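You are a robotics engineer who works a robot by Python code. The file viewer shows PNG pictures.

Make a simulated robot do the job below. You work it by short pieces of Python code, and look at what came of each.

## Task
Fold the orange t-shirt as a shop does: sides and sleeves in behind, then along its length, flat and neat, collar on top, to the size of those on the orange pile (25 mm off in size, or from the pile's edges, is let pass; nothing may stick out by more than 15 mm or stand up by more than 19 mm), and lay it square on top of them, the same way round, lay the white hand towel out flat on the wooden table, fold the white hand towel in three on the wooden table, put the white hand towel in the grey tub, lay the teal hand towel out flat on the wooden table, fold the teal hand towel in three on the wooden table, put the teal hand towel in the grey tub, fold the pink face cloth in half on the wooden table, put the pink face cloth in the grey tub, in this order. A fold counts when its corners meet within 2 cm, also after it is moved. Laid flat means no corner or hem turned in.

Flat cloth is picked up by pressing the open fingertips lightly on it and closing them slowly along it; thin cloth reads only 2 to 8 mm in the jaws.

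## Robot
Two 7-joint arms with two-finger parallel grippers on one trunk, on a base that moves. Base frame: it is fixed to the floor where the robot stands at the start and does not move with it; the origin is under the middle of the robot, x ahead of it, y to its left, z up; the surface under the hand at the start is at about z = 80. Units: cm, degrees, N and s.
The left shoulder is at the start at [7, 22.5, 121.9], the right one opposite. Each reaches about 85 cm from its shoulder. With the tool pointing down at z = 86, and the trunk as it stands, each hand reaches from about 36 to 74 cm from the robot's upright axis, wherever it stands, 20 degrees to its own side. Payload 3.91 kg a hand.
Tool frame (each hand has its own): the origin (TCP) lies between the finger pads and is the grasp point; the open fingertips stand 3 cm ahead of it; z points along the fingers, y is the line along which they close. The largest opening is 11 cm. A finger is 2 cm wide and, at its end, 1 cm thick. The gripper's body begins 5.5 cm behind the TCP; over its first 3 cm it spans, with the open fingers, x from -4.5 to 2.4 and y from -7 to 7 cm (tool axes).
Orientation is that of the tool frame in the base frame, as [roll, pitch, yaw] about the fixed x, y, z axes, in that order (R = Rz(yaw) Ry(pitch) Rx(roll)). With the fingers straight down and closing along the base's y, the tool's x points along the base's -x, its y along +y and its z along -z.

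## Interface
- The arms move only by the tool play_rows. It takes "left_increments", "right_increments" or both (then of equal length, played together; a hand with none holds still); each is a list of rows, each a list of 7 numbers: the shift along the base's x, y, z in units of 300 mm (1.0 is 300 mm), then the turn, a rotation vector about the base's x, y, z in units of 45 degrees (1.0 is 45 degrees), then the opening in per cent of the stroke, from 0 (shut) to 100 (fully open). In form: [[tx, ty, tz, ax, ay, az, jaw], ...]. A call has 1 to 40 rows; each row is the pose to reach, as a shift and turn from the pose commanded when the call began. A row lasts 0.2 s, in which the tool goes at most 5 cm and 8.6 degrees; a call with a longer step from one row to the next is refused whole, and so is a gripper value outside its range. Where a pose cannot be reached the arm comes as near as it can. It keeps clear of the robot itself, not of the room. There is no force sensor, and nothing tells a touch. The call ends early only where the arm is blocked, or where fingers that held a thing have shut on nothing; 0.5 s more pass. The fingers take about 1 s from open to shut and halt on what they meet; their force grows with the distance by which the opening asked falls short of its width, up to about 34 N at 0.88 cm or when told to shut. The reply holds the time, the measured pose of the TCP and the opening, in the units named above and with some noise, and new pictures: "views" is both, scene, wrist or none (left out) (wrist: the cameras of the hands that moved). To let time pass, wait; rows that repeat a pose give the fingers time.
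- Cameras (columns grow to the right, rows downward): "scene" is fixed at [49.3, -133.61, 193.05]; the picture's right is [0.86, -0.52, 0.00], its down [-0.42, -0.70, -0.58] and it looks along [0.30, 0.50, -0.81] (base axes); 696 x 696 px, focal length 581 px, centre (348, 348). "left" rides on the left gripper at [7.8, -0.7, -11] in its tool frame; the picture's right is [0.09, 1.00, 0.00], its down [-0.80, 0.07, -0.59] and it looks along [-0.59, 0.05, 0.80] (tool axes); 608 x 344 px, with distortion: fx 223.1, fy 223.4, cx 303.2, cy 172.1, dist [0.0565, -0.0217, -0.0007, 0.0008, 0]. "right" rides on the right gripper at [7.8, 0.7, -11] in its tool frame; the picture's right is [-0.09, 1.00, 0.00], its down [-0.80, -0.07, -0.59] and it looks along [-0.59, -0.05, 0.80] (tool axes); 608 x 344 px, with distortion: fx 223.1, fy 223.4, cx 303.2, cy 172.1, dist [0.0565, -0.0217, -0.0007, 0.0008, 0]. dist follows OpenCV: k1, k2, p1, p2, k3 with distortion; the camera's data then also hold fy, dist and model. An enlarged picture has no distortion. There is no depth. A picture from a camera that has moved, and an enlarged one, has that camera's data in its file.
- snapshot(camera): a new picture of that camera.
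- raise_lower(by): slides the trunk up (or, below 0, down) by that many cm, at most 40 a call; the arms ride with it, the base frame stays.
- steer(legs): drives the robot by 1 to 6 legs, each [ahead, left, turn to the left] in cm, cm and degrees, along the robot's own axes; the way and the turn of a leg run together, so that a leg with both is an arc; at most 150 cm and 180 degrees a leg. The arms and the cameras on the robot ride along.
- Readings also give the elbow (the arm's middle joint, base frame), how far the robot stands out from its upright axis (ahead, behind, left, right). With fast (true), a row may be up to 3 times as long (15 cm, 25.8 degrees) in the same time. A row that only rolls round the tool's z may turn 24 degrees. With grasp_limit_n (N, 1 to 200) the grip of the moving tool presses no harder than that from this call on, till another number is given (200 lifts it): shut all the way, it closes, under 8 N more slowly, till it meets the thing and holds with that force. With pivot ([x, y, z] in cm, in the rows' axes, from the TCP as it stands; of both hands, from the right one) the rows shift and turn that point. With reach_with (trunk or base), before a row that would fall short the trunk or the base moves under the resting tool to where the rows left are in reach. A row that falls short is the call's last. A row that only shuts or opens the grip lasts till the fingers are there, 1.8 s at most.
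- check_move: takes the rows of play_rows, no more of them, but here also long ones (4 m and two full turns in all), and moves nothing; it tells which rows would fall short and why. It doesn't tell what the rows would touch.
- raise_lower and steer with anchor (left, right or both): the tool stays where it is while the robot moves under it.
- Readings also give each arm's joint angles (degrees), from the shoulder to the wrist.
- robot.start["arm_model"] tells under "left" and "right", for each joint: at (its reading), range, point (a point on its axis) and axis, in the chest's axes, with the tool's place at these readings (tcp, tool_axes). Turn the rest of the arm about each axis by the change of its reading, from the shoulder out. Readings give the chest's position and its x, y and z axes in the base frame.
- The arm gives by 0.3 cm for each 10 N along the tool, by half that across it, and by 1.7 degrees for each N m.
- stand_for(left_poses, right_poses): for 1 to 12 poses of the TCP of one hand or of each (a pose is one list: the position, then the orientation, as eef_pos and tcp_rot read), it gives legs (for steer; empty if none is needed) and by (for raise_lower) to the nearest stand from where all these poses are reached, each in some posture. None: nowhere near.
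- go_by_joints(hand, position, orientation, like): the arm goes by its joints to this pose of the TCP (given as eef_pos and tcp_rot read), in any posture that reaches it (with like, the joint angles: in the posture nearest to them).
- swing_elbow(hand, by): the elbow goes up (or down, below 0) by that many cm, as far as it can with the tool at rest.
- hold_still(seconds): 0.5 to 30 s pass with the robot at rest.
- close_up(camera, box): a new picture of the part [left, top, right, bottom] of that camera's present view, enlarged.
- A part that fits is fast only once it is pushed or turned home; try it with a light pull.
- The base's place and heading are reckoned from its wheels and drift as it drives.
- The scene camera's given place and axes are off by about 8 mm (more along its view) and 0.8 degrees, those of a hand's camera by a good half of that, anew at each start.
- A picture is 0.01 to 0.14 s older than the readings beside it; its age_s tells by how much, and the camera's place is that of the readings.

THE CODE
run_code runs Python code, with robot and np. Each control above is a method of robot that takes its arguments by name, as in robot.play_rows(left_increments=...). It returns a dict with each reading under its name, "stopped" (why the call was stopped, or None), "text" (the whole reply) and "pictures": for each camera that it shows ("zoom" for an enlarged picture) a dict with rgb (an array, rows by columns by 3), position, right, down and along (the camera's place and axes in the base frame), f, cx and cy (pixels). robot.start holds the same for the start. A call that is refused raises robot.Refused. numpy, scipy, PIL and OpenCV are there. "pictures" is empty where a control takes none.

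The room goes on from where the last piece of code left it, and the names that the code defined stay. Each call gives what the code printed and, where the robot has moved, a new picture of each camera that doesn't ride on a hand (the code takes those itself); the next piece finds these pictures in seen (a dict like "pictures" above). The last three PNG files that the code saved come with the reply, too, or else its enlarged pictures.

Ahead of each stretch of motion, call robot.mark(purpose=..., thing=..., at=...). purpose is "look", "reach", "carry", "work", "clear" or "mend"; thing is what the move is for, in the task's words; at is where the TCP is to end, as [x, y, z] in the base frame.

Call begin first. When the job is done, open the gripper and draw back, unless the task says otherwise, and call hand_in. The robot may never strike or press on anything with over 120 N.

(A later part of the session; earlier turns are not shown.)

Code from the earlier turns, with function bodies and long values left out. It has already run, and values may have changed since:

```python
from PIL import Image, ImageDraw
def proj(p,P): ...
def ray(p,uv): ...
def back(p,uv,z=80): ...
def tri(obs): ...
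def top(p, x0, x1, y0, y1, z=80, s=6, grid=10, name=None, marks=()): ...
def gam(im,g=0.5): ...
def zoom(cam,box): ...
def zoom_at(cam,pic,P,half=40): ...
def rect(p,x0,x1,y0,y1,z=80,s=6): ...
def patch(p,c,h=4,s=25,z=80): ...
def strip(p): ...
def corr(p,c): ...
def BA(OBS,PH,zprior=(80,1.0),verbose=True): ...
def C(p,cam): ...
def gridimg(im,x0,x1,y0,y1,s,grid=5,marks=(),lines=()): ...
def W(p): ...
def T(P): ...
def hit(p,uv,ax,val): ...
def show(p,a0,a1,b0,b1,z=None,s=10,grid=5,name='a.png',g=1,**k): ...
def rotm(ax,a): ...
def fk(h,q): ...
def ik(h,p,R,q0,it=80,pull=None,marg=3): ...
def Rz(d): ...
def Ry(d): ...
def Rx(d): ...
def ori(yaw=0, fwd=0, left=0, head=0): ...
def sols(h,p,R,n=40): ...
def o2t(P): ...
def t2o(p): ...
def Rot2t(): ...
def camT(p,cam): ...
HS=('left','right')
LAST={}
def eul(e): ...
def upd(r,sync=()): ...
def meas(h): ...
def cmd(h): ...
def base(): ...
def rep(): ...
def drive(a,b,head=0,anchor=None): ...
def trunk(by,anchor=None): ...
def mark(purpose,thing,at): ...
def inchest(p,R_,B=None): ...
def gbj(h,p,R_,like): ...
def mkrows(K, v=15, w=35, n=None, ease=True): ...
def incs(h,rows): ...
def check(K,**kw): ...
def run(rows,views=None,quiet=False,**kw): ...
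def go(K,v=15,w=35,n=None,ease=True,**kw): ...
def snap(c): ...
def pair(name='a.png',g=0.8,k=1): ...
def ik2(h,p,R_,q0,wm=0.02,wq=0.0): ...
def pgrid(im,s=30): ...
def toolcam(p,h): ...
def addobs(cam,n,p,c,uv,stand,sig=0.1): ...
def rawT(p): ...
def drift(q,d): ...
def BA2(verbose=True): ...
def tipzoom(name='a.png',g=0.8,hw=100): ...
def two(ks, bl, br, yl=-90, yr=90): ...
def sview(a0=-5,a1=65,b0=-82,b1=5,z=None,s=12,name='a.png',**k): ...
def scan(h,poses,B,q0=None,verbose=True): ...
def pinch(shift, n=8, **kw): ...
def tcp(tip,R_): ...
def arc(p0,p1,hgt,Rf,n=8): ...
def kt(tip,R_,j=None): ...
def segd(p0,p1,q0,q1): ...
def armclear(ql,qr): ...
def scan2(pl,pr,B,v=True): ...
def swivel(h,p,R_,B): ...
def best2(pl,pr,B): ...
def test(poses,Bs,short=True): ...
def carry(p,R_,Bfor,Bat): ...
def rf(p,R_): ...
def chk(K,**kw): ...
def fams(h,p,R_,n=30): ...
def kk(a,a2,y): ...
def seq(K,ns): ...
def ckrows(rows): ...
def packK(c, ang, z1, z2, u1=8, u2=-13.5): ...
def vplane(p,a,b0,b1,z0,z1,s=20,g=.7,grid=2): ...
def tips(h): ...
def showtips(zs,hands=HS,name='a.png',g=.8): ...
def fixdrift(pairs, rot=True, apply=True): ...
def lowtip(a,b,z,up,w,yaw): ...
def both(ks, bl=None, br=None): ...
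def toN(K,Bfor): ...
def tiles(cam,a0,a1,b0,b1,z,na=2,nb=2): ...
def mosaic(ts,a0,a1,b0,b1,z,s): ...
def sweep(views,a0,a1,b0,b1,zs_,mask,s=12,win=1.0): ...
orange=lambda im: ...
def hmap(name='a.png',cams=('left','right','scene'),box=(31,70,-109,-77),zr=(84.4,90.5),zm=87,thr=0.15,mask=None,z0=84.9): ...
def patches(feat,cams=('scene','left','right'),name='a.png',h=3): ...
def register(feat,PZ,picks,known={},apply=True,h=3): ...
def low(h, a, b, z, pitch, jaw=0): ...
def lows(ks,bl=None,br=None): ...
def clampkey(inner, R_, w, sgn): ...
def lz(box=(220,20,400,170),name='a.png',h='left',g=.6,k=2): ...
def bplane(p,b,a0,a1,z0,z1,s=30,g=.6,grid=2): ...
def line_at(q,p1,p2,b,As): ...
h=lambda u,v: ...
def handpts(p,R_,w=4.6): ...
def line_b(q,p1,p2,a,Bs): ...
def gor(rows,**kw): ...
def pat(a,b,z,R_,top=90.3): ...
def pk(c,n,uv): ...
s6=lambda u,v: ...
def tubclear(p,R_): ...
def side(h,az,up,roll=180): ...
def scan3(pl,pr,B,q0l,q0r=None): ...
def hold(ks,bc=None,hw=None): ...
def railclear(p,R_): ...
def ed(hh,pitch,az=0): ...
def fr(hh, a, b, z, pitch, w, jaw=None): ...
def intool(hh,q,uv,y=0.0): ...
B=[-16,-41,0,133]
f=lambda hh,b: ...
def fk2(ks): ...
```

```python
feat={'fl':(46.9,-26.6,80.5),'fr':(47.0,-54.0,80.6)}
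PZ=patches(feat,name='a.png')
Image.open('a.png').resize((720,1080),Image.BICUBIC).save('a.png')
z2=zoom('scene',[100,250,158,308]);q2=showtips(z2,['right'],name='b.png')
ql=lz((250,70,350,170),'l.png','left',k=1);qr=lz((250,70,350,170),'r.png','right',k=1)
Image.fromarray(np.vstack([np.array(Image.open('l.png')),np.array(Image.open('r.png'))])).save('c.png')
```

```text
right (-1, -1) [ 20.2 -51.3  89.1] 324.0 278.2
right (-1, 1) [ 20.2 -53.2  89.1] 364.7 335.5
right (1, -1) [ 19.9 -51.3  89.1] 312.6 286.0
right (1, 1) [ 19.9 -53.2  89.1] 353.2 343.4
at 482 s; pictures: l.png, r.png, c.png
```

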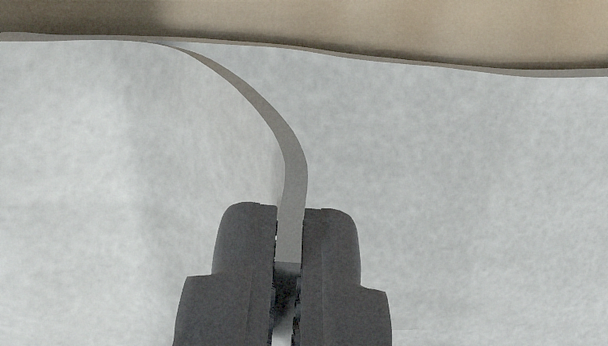

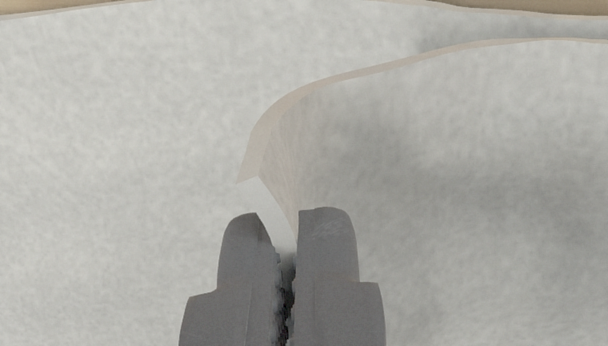

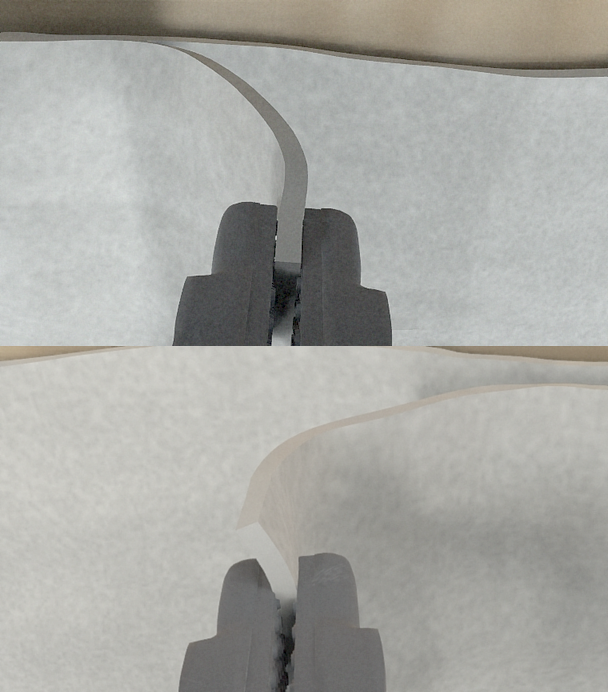

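View /tmp/a.png

```text
The path /tmp/a.png does not exist. Please provide a valid path.
```

```python
import os;print(os.getcwd())
Image.open('a.png').save('a2.png');Image.open('b.png').save('b2.png')
```

```text
/workdir/runs/start0
at 482 s; pictures: a2.png, b2.png
```

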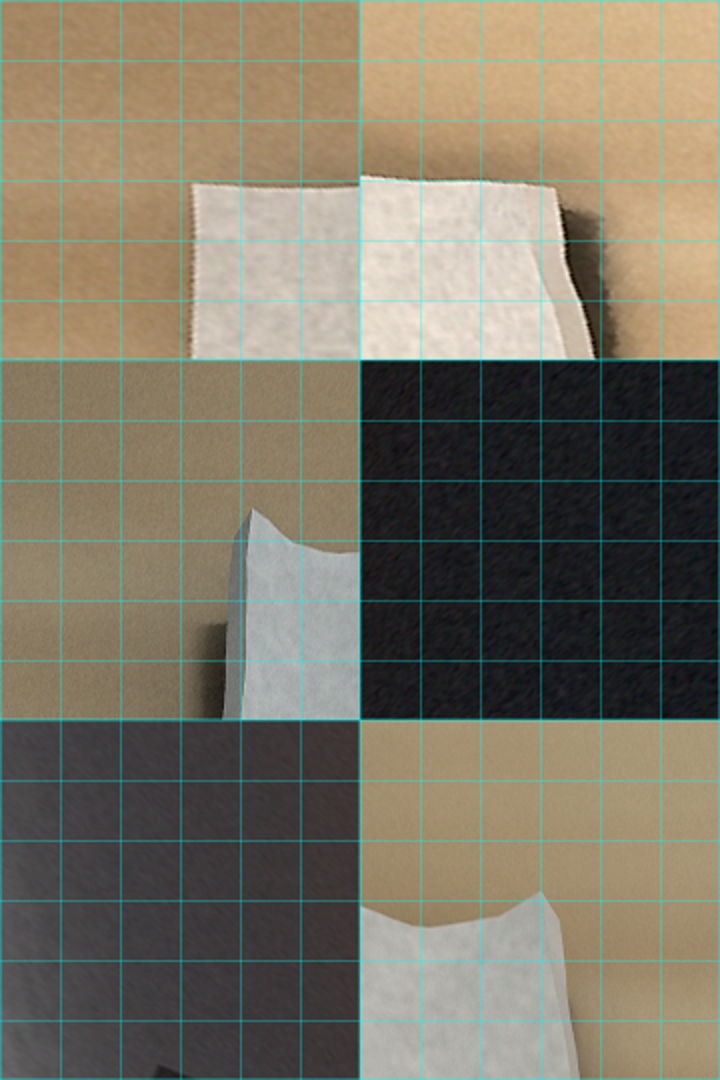

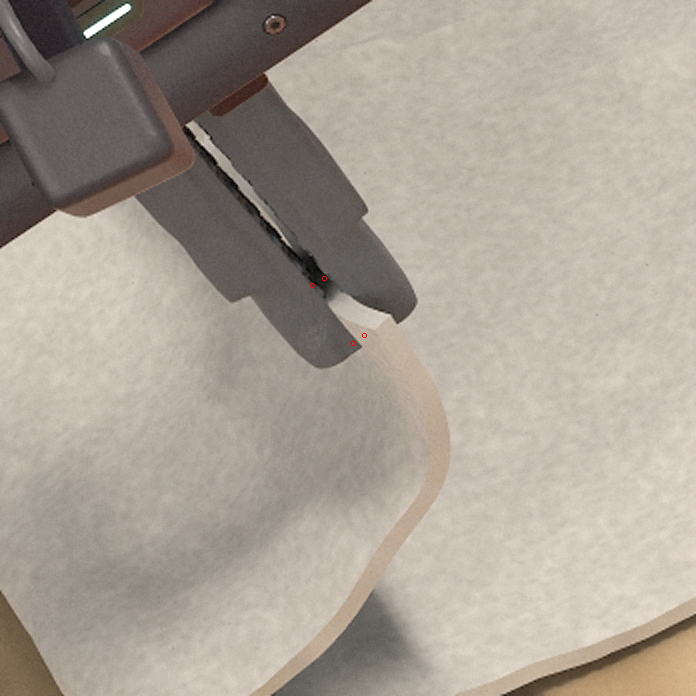

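```python
X,e=tri([(q2,(385,323)),(qr,(249,178))]);p,R_=meas('right');print(X.round(2),e,(R_.T@(X-p)).round(2))
p,R_=meas('left');d=ray(ql,(288,262));
for xx in(1.2,1.6,2.0):
    t=((p+R_[:,0]*xx-ql['position'])@R_[:,0])/(d@R_[:,0]);print(xx,(R_.T@(ql['position']+d*t-p)).round(2))
register(feat,PZ,{('scene','fl'):(96,92),('left','fl'):(126,74),('scene','fr'):(97,94),('right','fr'):(90,86)},apply=False)
```

```text
[ 20.36 -54.5   90.39] [0.11, 0.11] [ 2.26 -0.58  1.8 ]
1.2 [ 1.2  -0.06  0.26]
1.6 [ 1.6  -0.08 -0.45]
2.0 [ 2.   -0.09 -1.16]
drift step [ 0.6  -0.73 -0.05] rms 0.15
   fl [ 46.39 -28.2   81.69]
   fr [ 46.58 -54.98  81.41]
at 482 s; pictures: none, as the robot has not moved
```

```python
K={'left':[kt((23.8,-28.9,86),ed('left',-8)),kt((26.3,-28.9,81.6),ed('left',-25))],'right':[kt((24.6,-52.3,86.3),ed('right',-8)),kt((27.8,-52.3,81.6),ed('right',-25))]}
r=gor(mkrows(K,v=8,w=30))
sview(5,55,-65,-15,s=20,name='a.png')
pair('b.png',.7,2)
```

```text
10 every row is in reach
t 484.7 stopped None base [-14.7 -40.6   0.2 144.4]
  left [ 27.48 -29.05  84.34] err [-0.09 -0.15  0.02] 0.2 z [-0.42  0.   -0.91] x [ 0.  1. -0.] w 0.34 q [ 20  -6  -5  47 -26 -92 -57] el [  4. -21. 117.]
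  right [ 28.99 -52.34  84.31] err [-0.08 -0.04 -0.01] 0.1 z [-0.42 -0.   -0.91] x [ 0. -1. -0.] w 0.27 q [ 21  -8  -7  46   2 -92 -82] el [  5. -59. 117.]
at 485 s; pictures: scene, a.png, b.png
```

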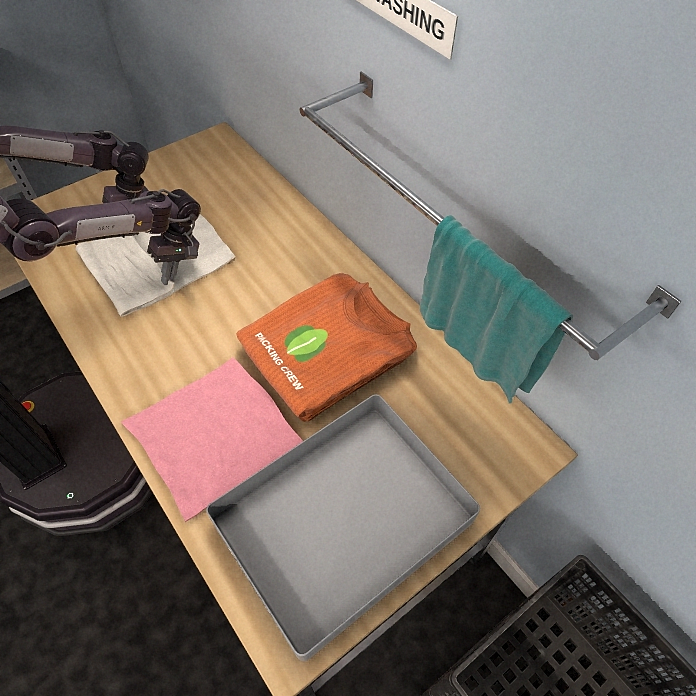

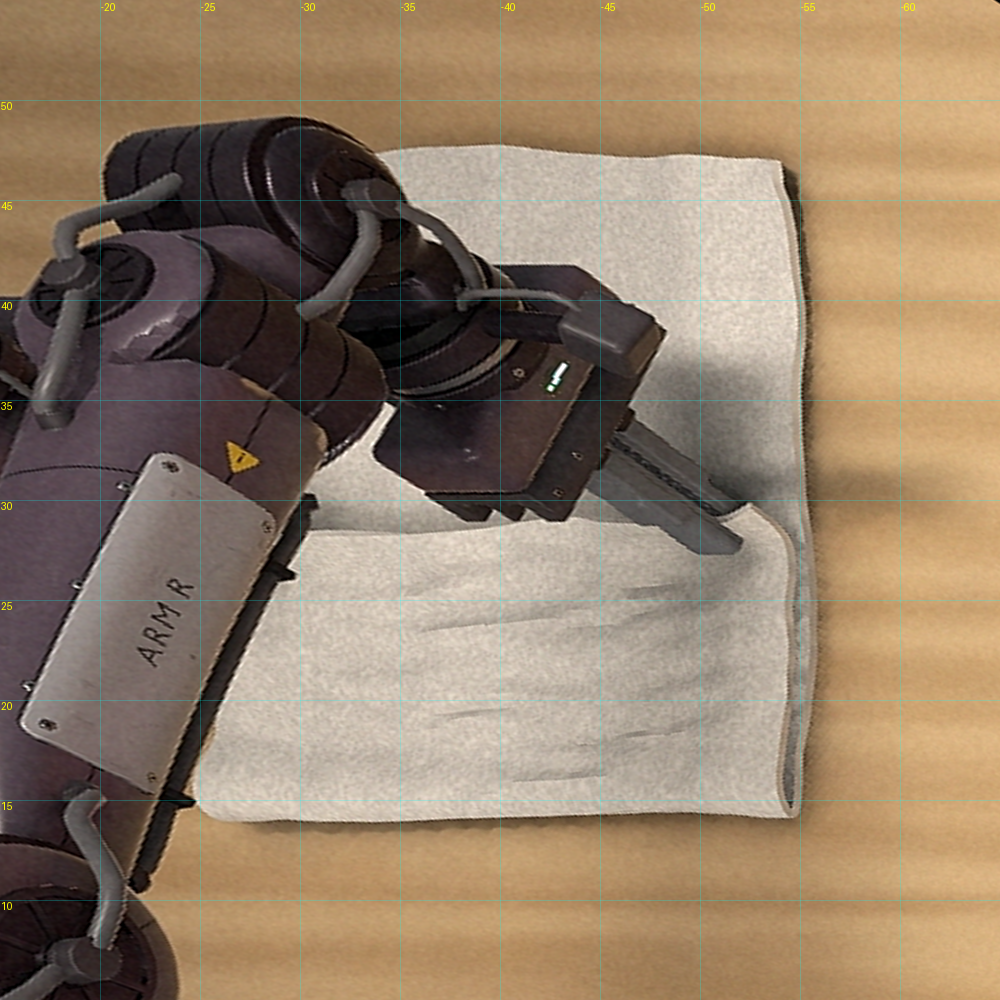

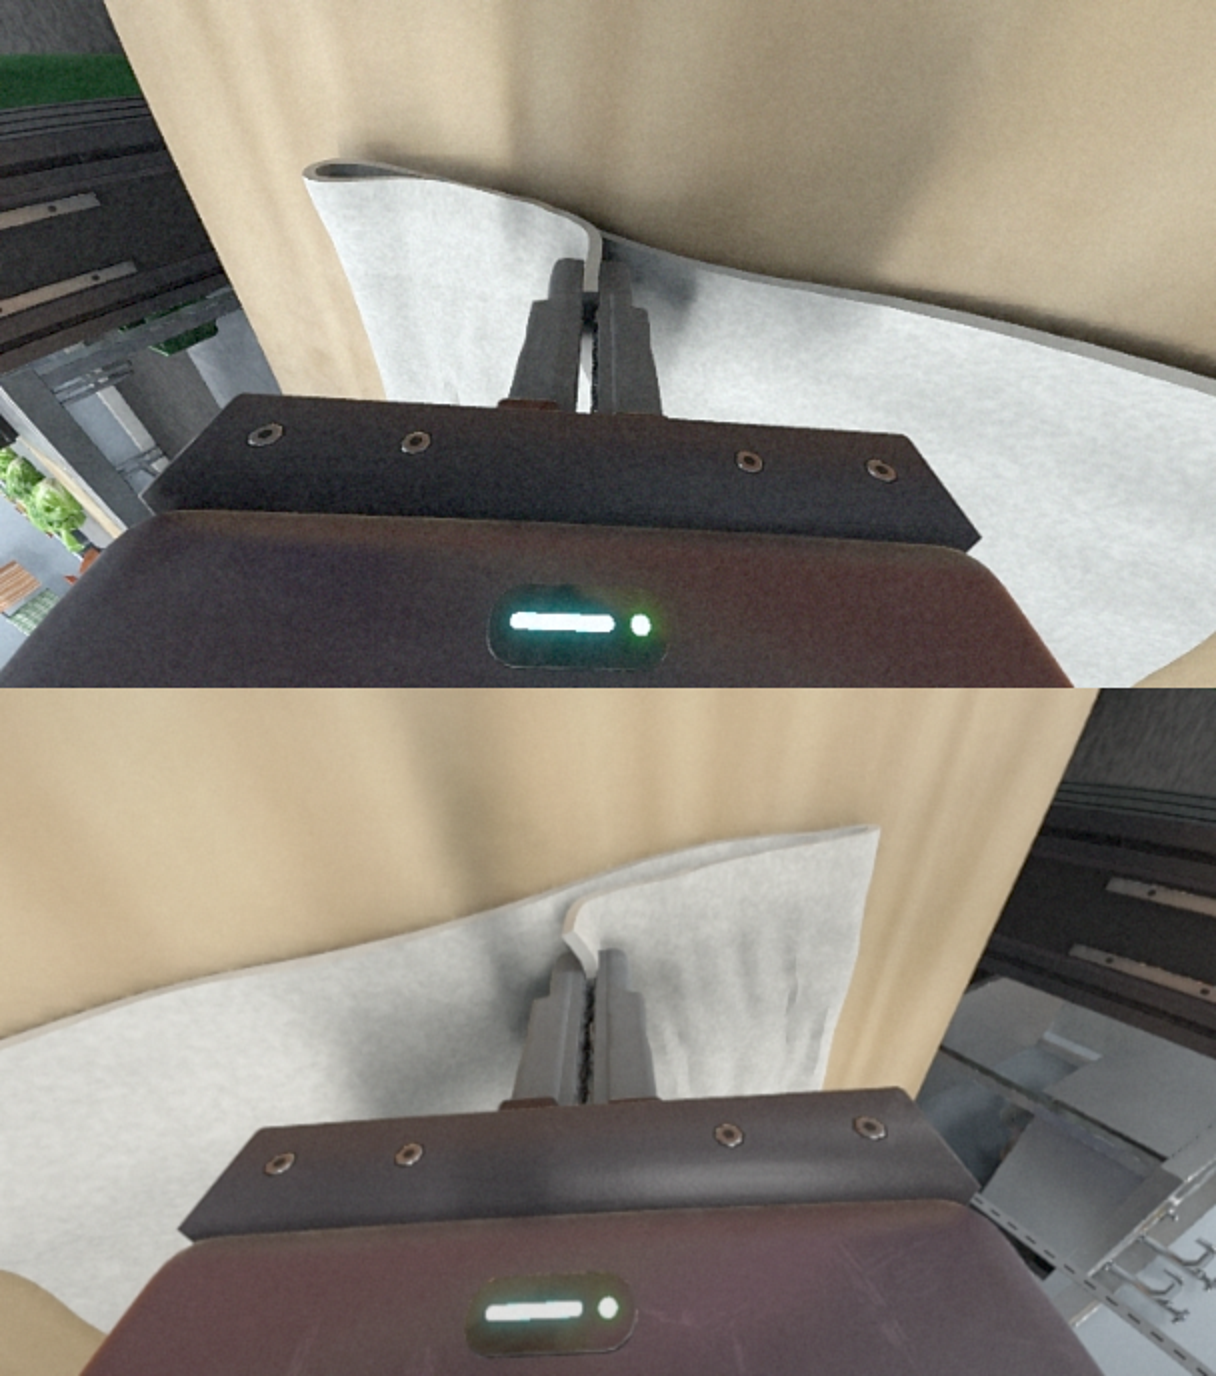

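```python
mark('clear','white hand towel',(38,-28.9,97))
K={}
for hh,a,b in(('left',26.3,-28.9),('right',27.8,-52.3)):
    K[hh]=[kt((a+0.9,b,81.75),ed(hh,-22),15),kt((a+4.0,b,82.0),ed(hh,-15),18),kt((a+6.5,b,86),ed(hh,-8),24),kt((39,b,95),ed(hh,0),30)]
rows=seq({hh:K[hh][:2] for hh in HS},[3,4]);r=gor(rows,quiet=True)
r=gor(mkrows({hh:K[hh][2:] for hh in HS},v=14))
mark('reach','white hand towel',(46,-29,84))
trunk(-8)
sview(5,55,-65,-15,s=20,name='a.png')
pair('b.png',.7,2)
```

```text
7 every row is in reach
8 every row is in reach
t 489.0 stopped None base [-14.7 -40.6   0.2 144.4]
  left [ 38.91 -29.01  98.02] err [-0.09 -0.11  0.02] 0.3 z [ 0.  0. -1.] x [-0.  1.  0.] w 3.13 q [ 20  -4  -7  74 -28 -94 -53] el [  4. -21. 117.]
  right [ 38.97 -52.33  98.04] err [-0.03 -0.03  0.04] 0.2 z [ 0.  0. -1.] x [ 0. -1.  0.] w 3.13 q [ 18  -4 -13  76   2 -94 -78] el [  3. -61. 116.]
t 490.5 stopped None base [-14.7 -40.6   0.2 136.4]
  left [ 38.93 -28.97  90.09] err [0. 0. 0.] 0.0 z [ 0.  0. -1.] x [-0.  1.  0.] w 3.13 q [ 20  -4  -7  74 -29 -94 -53] el [  4. -21. 109.]
  right [ 38.9  -52.37  90.06] err [0. 0. 0.] 0.0 z [ 0.  0. -1.] x [ 0. -1.  0.] w 3.13 q [ 18  -4 -15  76  11 -94 -86] el [  3. -61. 109.]
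at 490 s; pictures: scene, a.png, b.png
```

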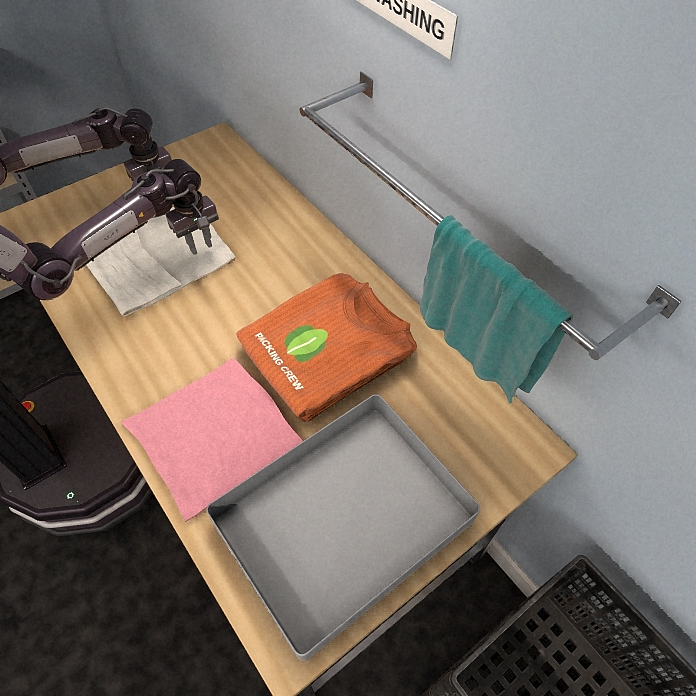

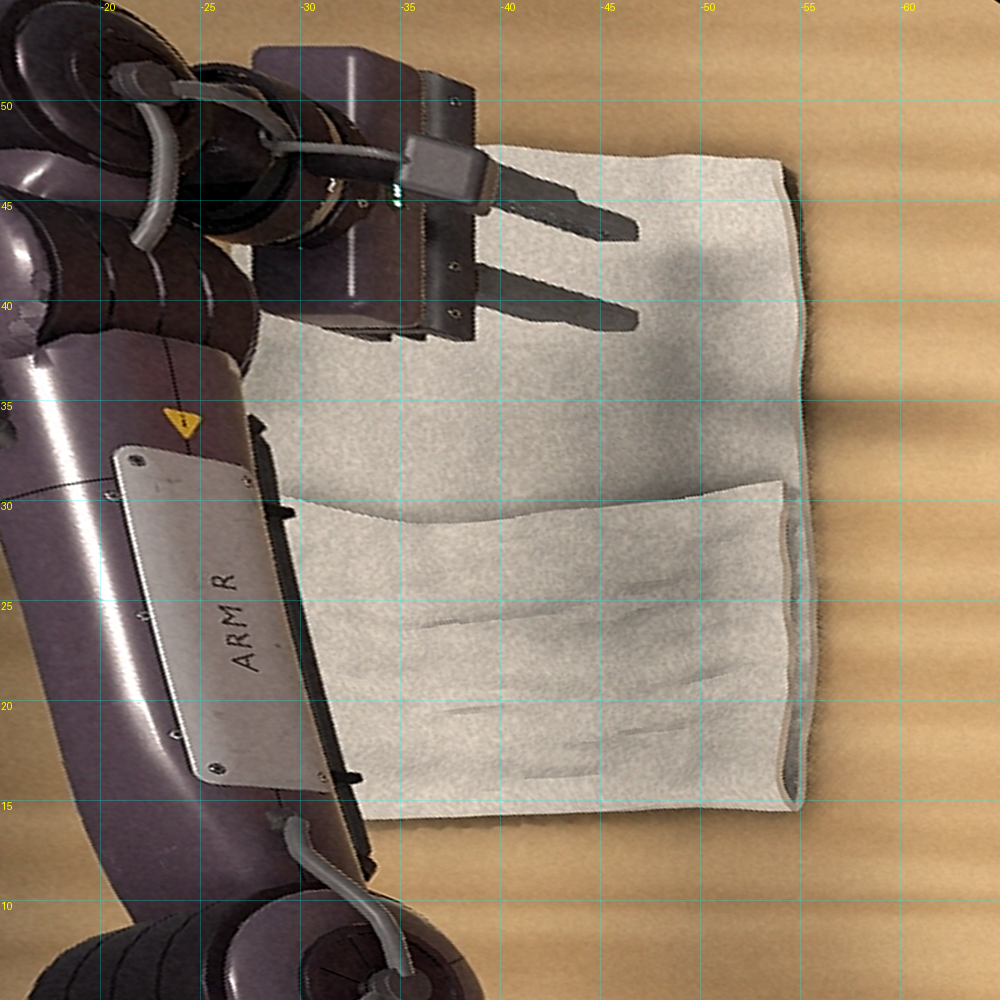

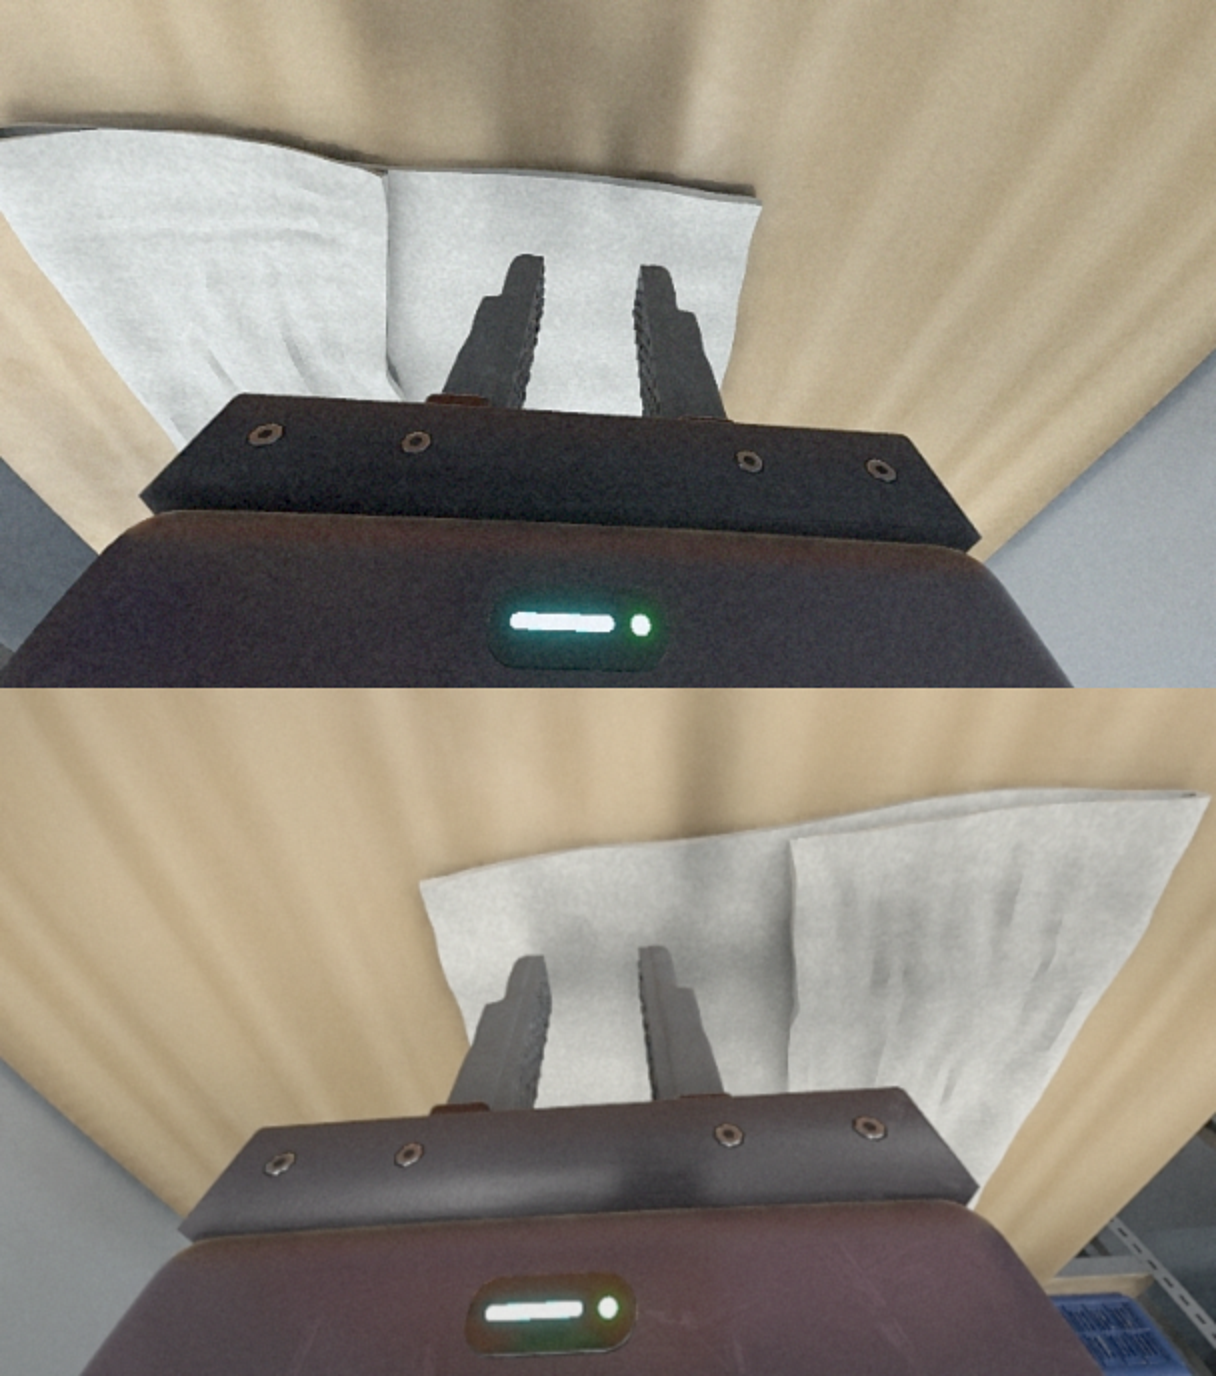

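```python
def hview(hh,a0,a1,b0,b1,z,s=30,name=None,g=.8):
    f=camT(snap(hh),hh);uv=proj(f,[[a,b,z] for a in(a0,a1) for b in(b0,b1)]);lo=np.clip(uv.min(0)-4,0,[608,344]);hi=np.clip(uv.max(0)+4,0,[608,344])
    q=camT(zoom(hh,[lo[0],lo[1],hi[0],hi[1]]),hh)
    return show(q,a0,a1,b0,b1,z=z,s=s,grid=2,name=name,g=g)
I1=hview('left',11,51,-38,-23,80.9,s=28);I2=hview('right',11,51,-58,-43,80.9,s=28)
Image.fromarray(np.hstack([np.array(I1),np.array(I2)])).save('a.png')
feat={'fl':(46.7,-27.2,80.9),'fr':(46.9,-54.5,80.9),'ir':(30.7,-54.6,81)}
PZ=patches(feat,name='b.png');Image.open('b.png').resize((1080,1080),Image.BICUBIC).save('b.png')
```

```text
at 490 s; pictures: a.png, b.png
```

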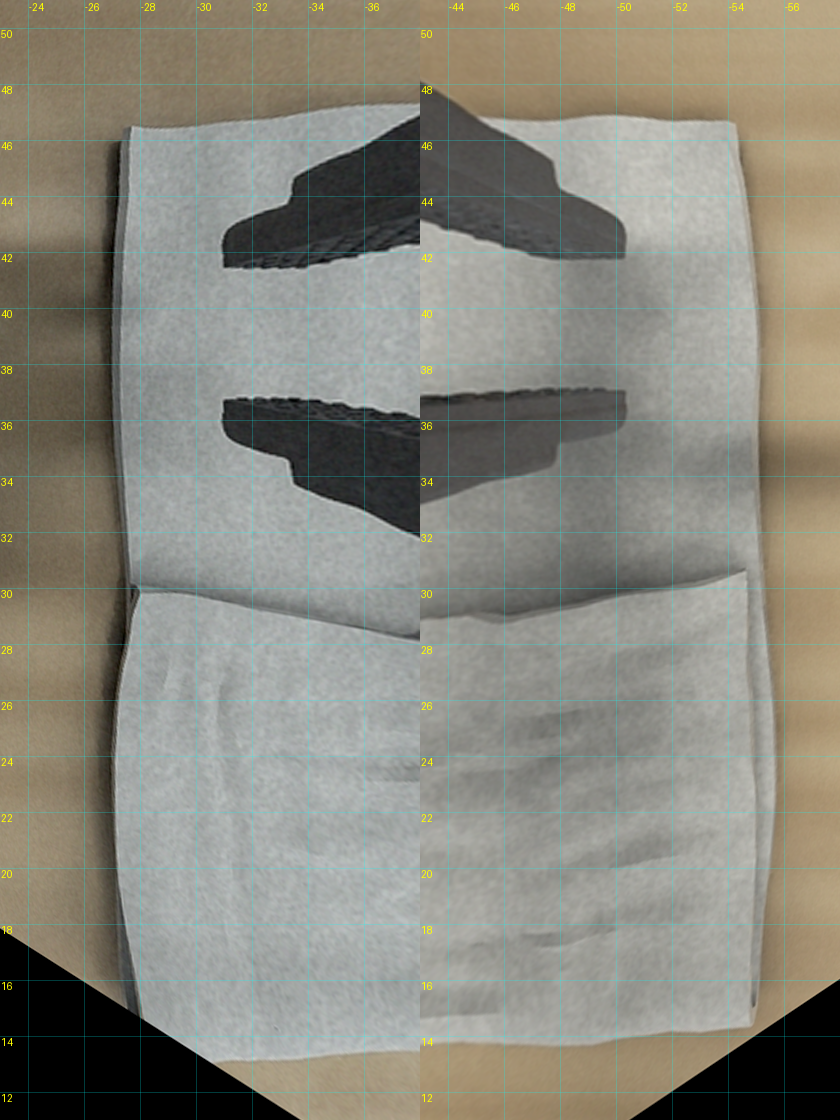

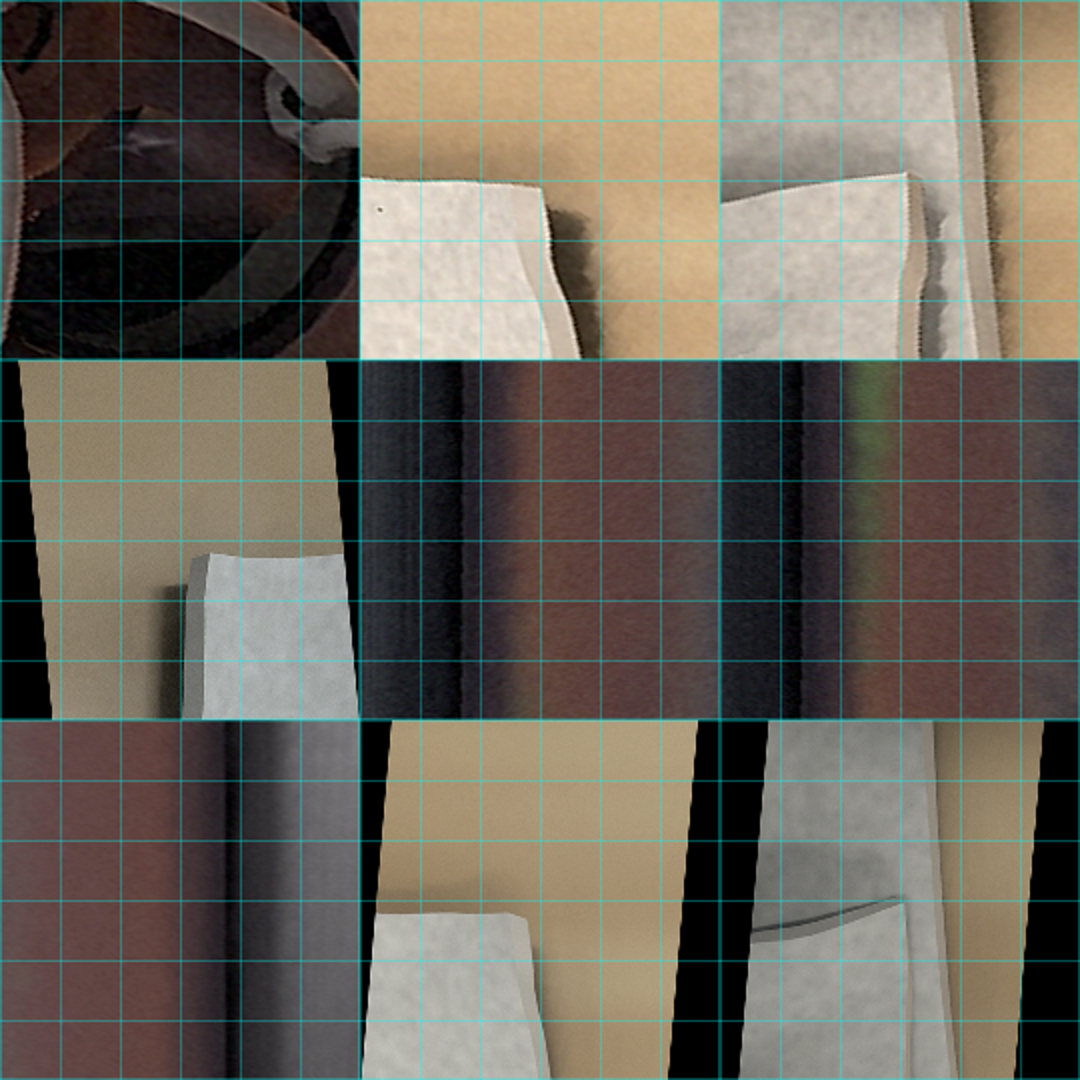

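```python
mark('reach','white hand towel',(43.5,-29.4,83.1))
P={'left':(46.45,-29.5),'right':(46.7,-52.3)}
K={hh:[kt((a-1.6,b,83.3),ed(hh,-3),35),kt((a-1.4,b,80.05),ed(hh,-3),35)] for hh,(a,b) in P.items()}
r=gor(mkrows(K,v=8))
pair('a.png',.7,2)
r=pinch({hh:(-1.3,0,0.03) for hh in HS},n=7)
pair('b.png',.7,2)
z2=zoom('scene',[195,225,253,283]);Image.fromarray(z2['rgb']).save('c.png')
```

```text
9 every row is in reach
t 492.7 stopped None base [-14.7 -40.6   0.2 136.4]
  left [ 45.41 -29.52  83.21] err [ 0.2  -0.02  0.16] 0.1 z [-0.05 -0.   -1.  ] x [-0.  1.  0.] w 3.84 q [ 44  -5 -13  27 -19 -73 -60] el [ 14. -21. 116.]
  right [ 45.58 -52.27  83.22] err [0.12 0.03 0.17] 0.4 z [-0.05 -0.   -1.  ] x [ 0. -1.  0.] w 3.81 q [ 40  -8  -7  33   6 -75 -85] el [ 13. -58. 115.]
t 495.5 stopped None base [-14.7 -40.6   0.2 136.4]
  left [ 44.24 -29.58  83.29] err [ 0.34 -0.08  0.21] 0.2 z [-0.05  0.   -1.  ] x [ 0.  1. -0.] w 0.44 q [ 38  -4 -13  36 -21 -76 -57] el [ 12. -21. 114.]
  right [ 44.46 -52.25  83.28] err [0.3  0.05 0.2 ] 0.4 z [-0.05  0.01 -1.  ] x [-0.   -1.   -0.01] w 0.58 q [ 35  -8  -8  40   6 -78 -85] el [ 11. -59. 113.]
at 495 s; pictures: scene, a.png, b.png, c.png
```

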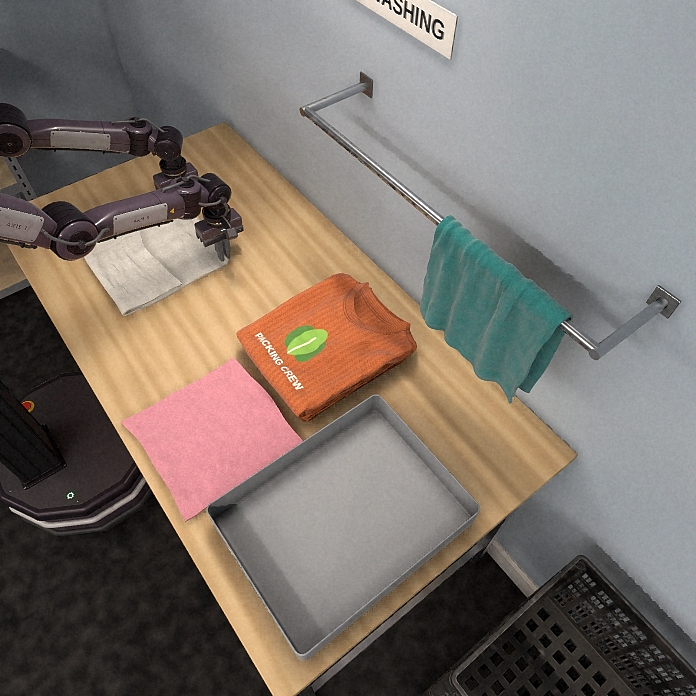

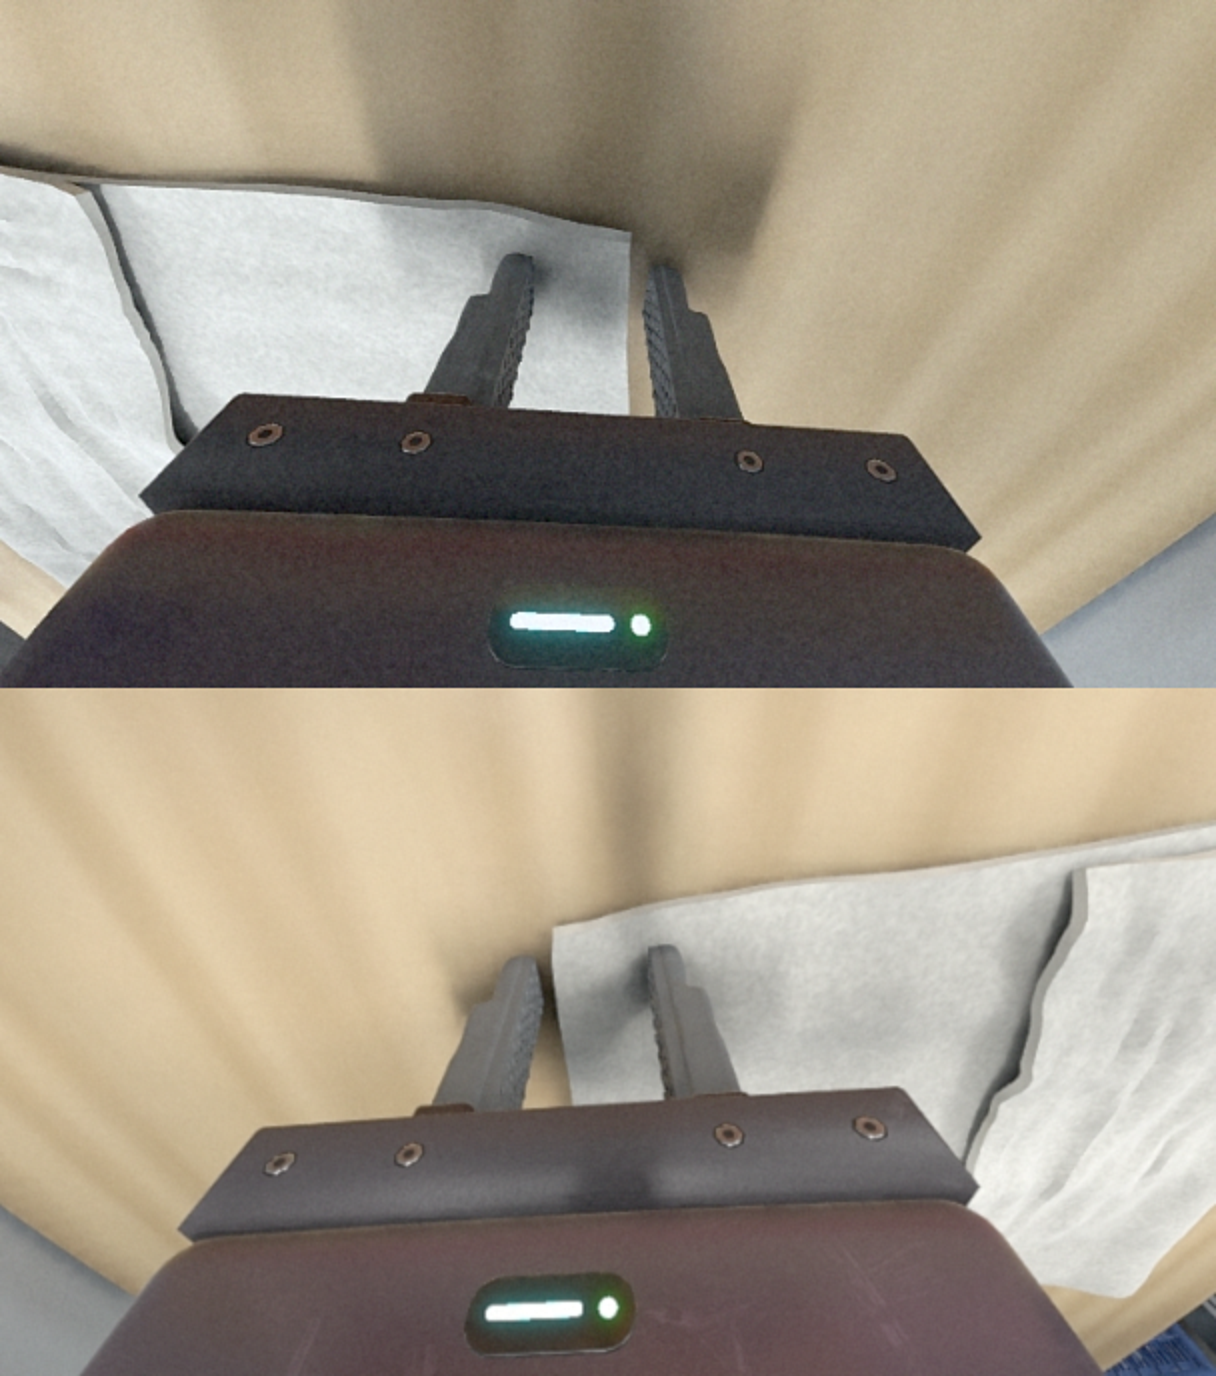

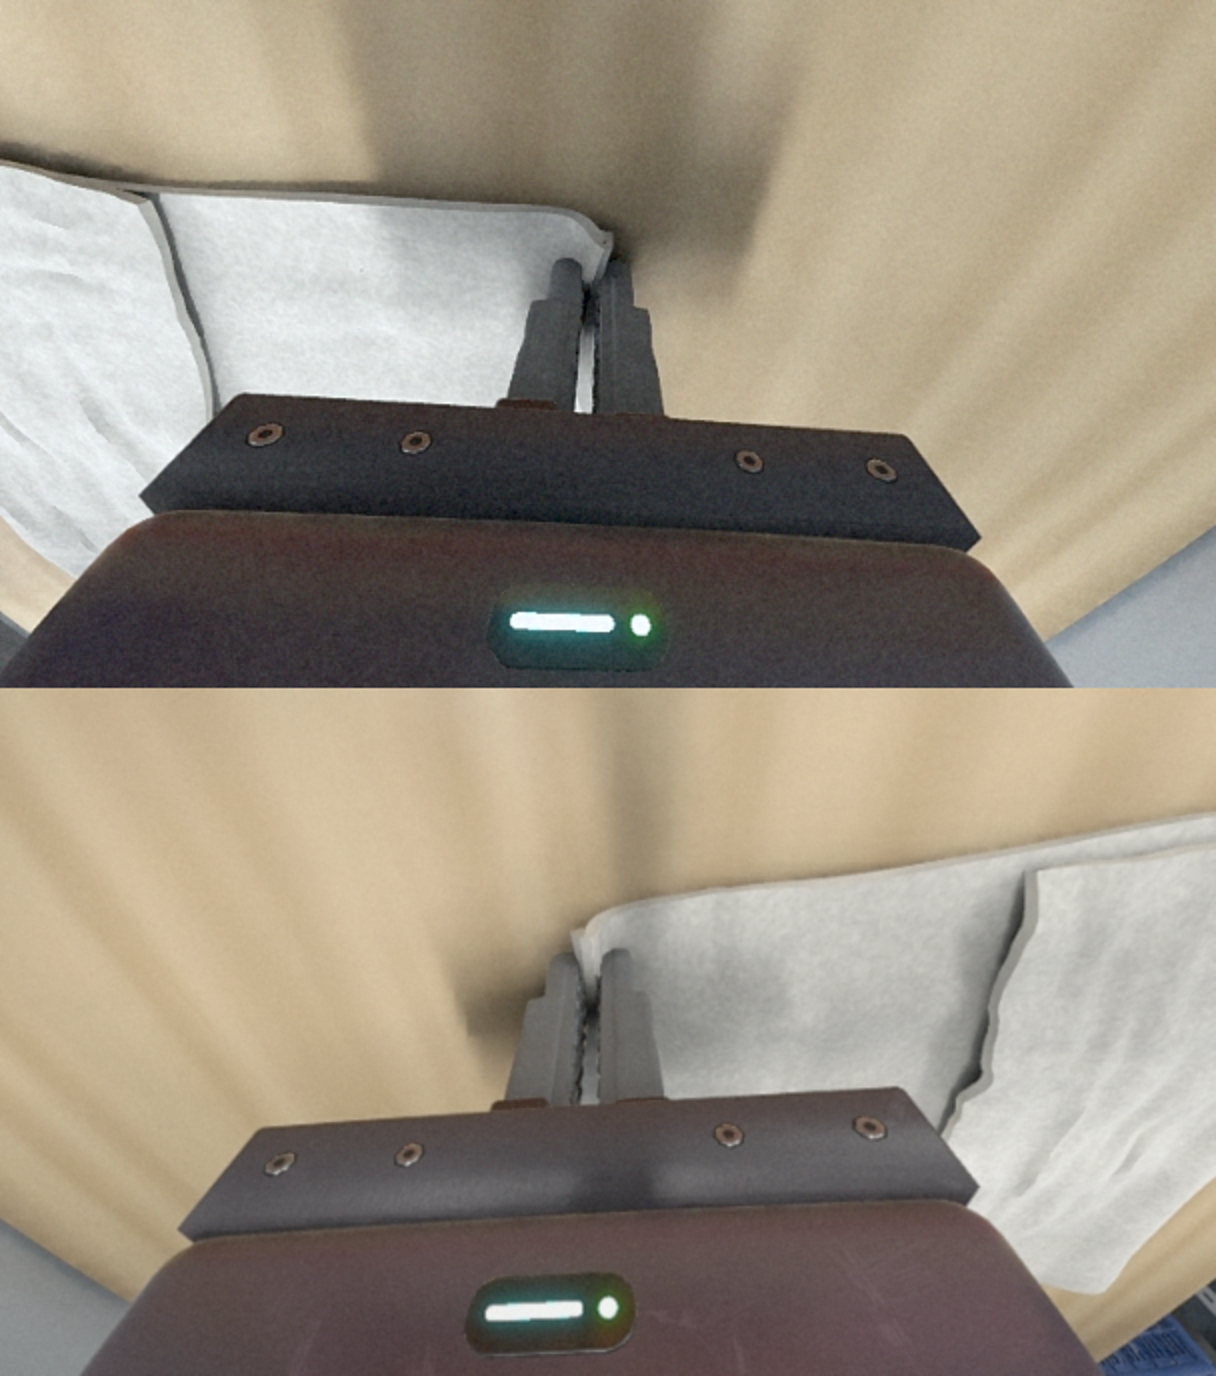

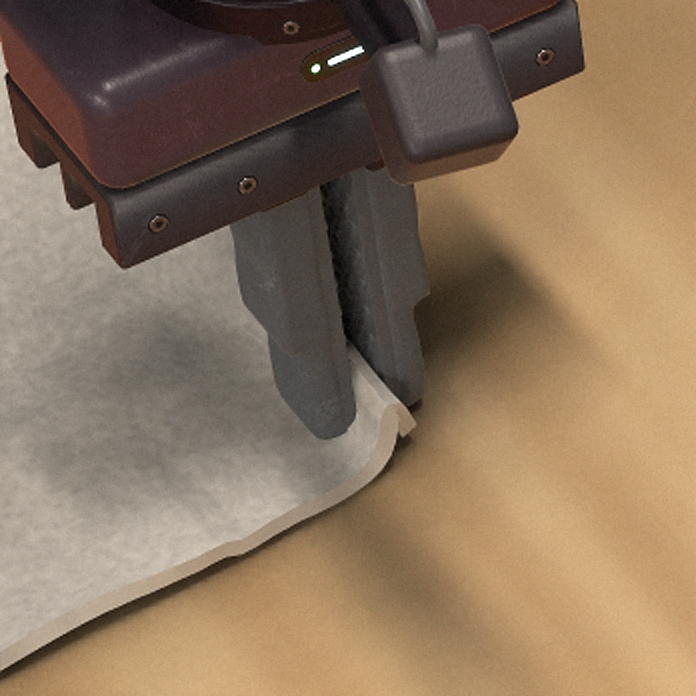

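```python
mark('work','white hand towel',(15.1,-29.7,84.3))
def fk3(ks):
    # ks: (aL,aR,z,pitch,bl,br[,jaw])
    return {hh:[kt((k[i],k[4+i],k[2]),ed(hh,k[3]),k[6] if len(k)>6 else None) for k in ks] for i,hh in enumerate(HS)}
r=gor(mkrows(fk3([(42.3,42.6,84.3,4,-29.5,-52.3),(37.3,37.6,88.8,18,-29.5,-52.4),(30.2,30.6,90.4,33,-29.6,-52.5),(23,23.5,87.6,47,-29.7,-52.6),(18.6,19.2,83.6,55,-29.7,-52.7)]),v=11))
sview(5,55,-65,-15,s=20,name='a.png',z=81.3)
pair('b.png',.7,2)
z2=zoom('scene',[100,255,185,340]);Image.fromarray(z2['rgb']).save('c.png')
```

```text
18 every row is in reach
t 500.0 stopped None base [-14.7 -40.6   0.2 136.4]
  left [ 16.1  -29.74  85.28] err [-0.04 -0.04 -0.04] 0.3 z [ 0.82  0.   -0.58] x [0. 1. 0.] w 0.41 q [  11   34 -103   99   79  -39  -57] el [ -3.  -3. 111.]
  right [ 16.75 -52.67  85.33] err [0.01 0.03 0.01] 0.1 z [ 0.82  0.   -0.58] x [ 0. -1.  0.] w 0.58 q [-19  32 -62 104  58 -21 -69] el [-15. -77. 111.]
at 500 s; pictures: scene, a.png, b.png, c.png
```

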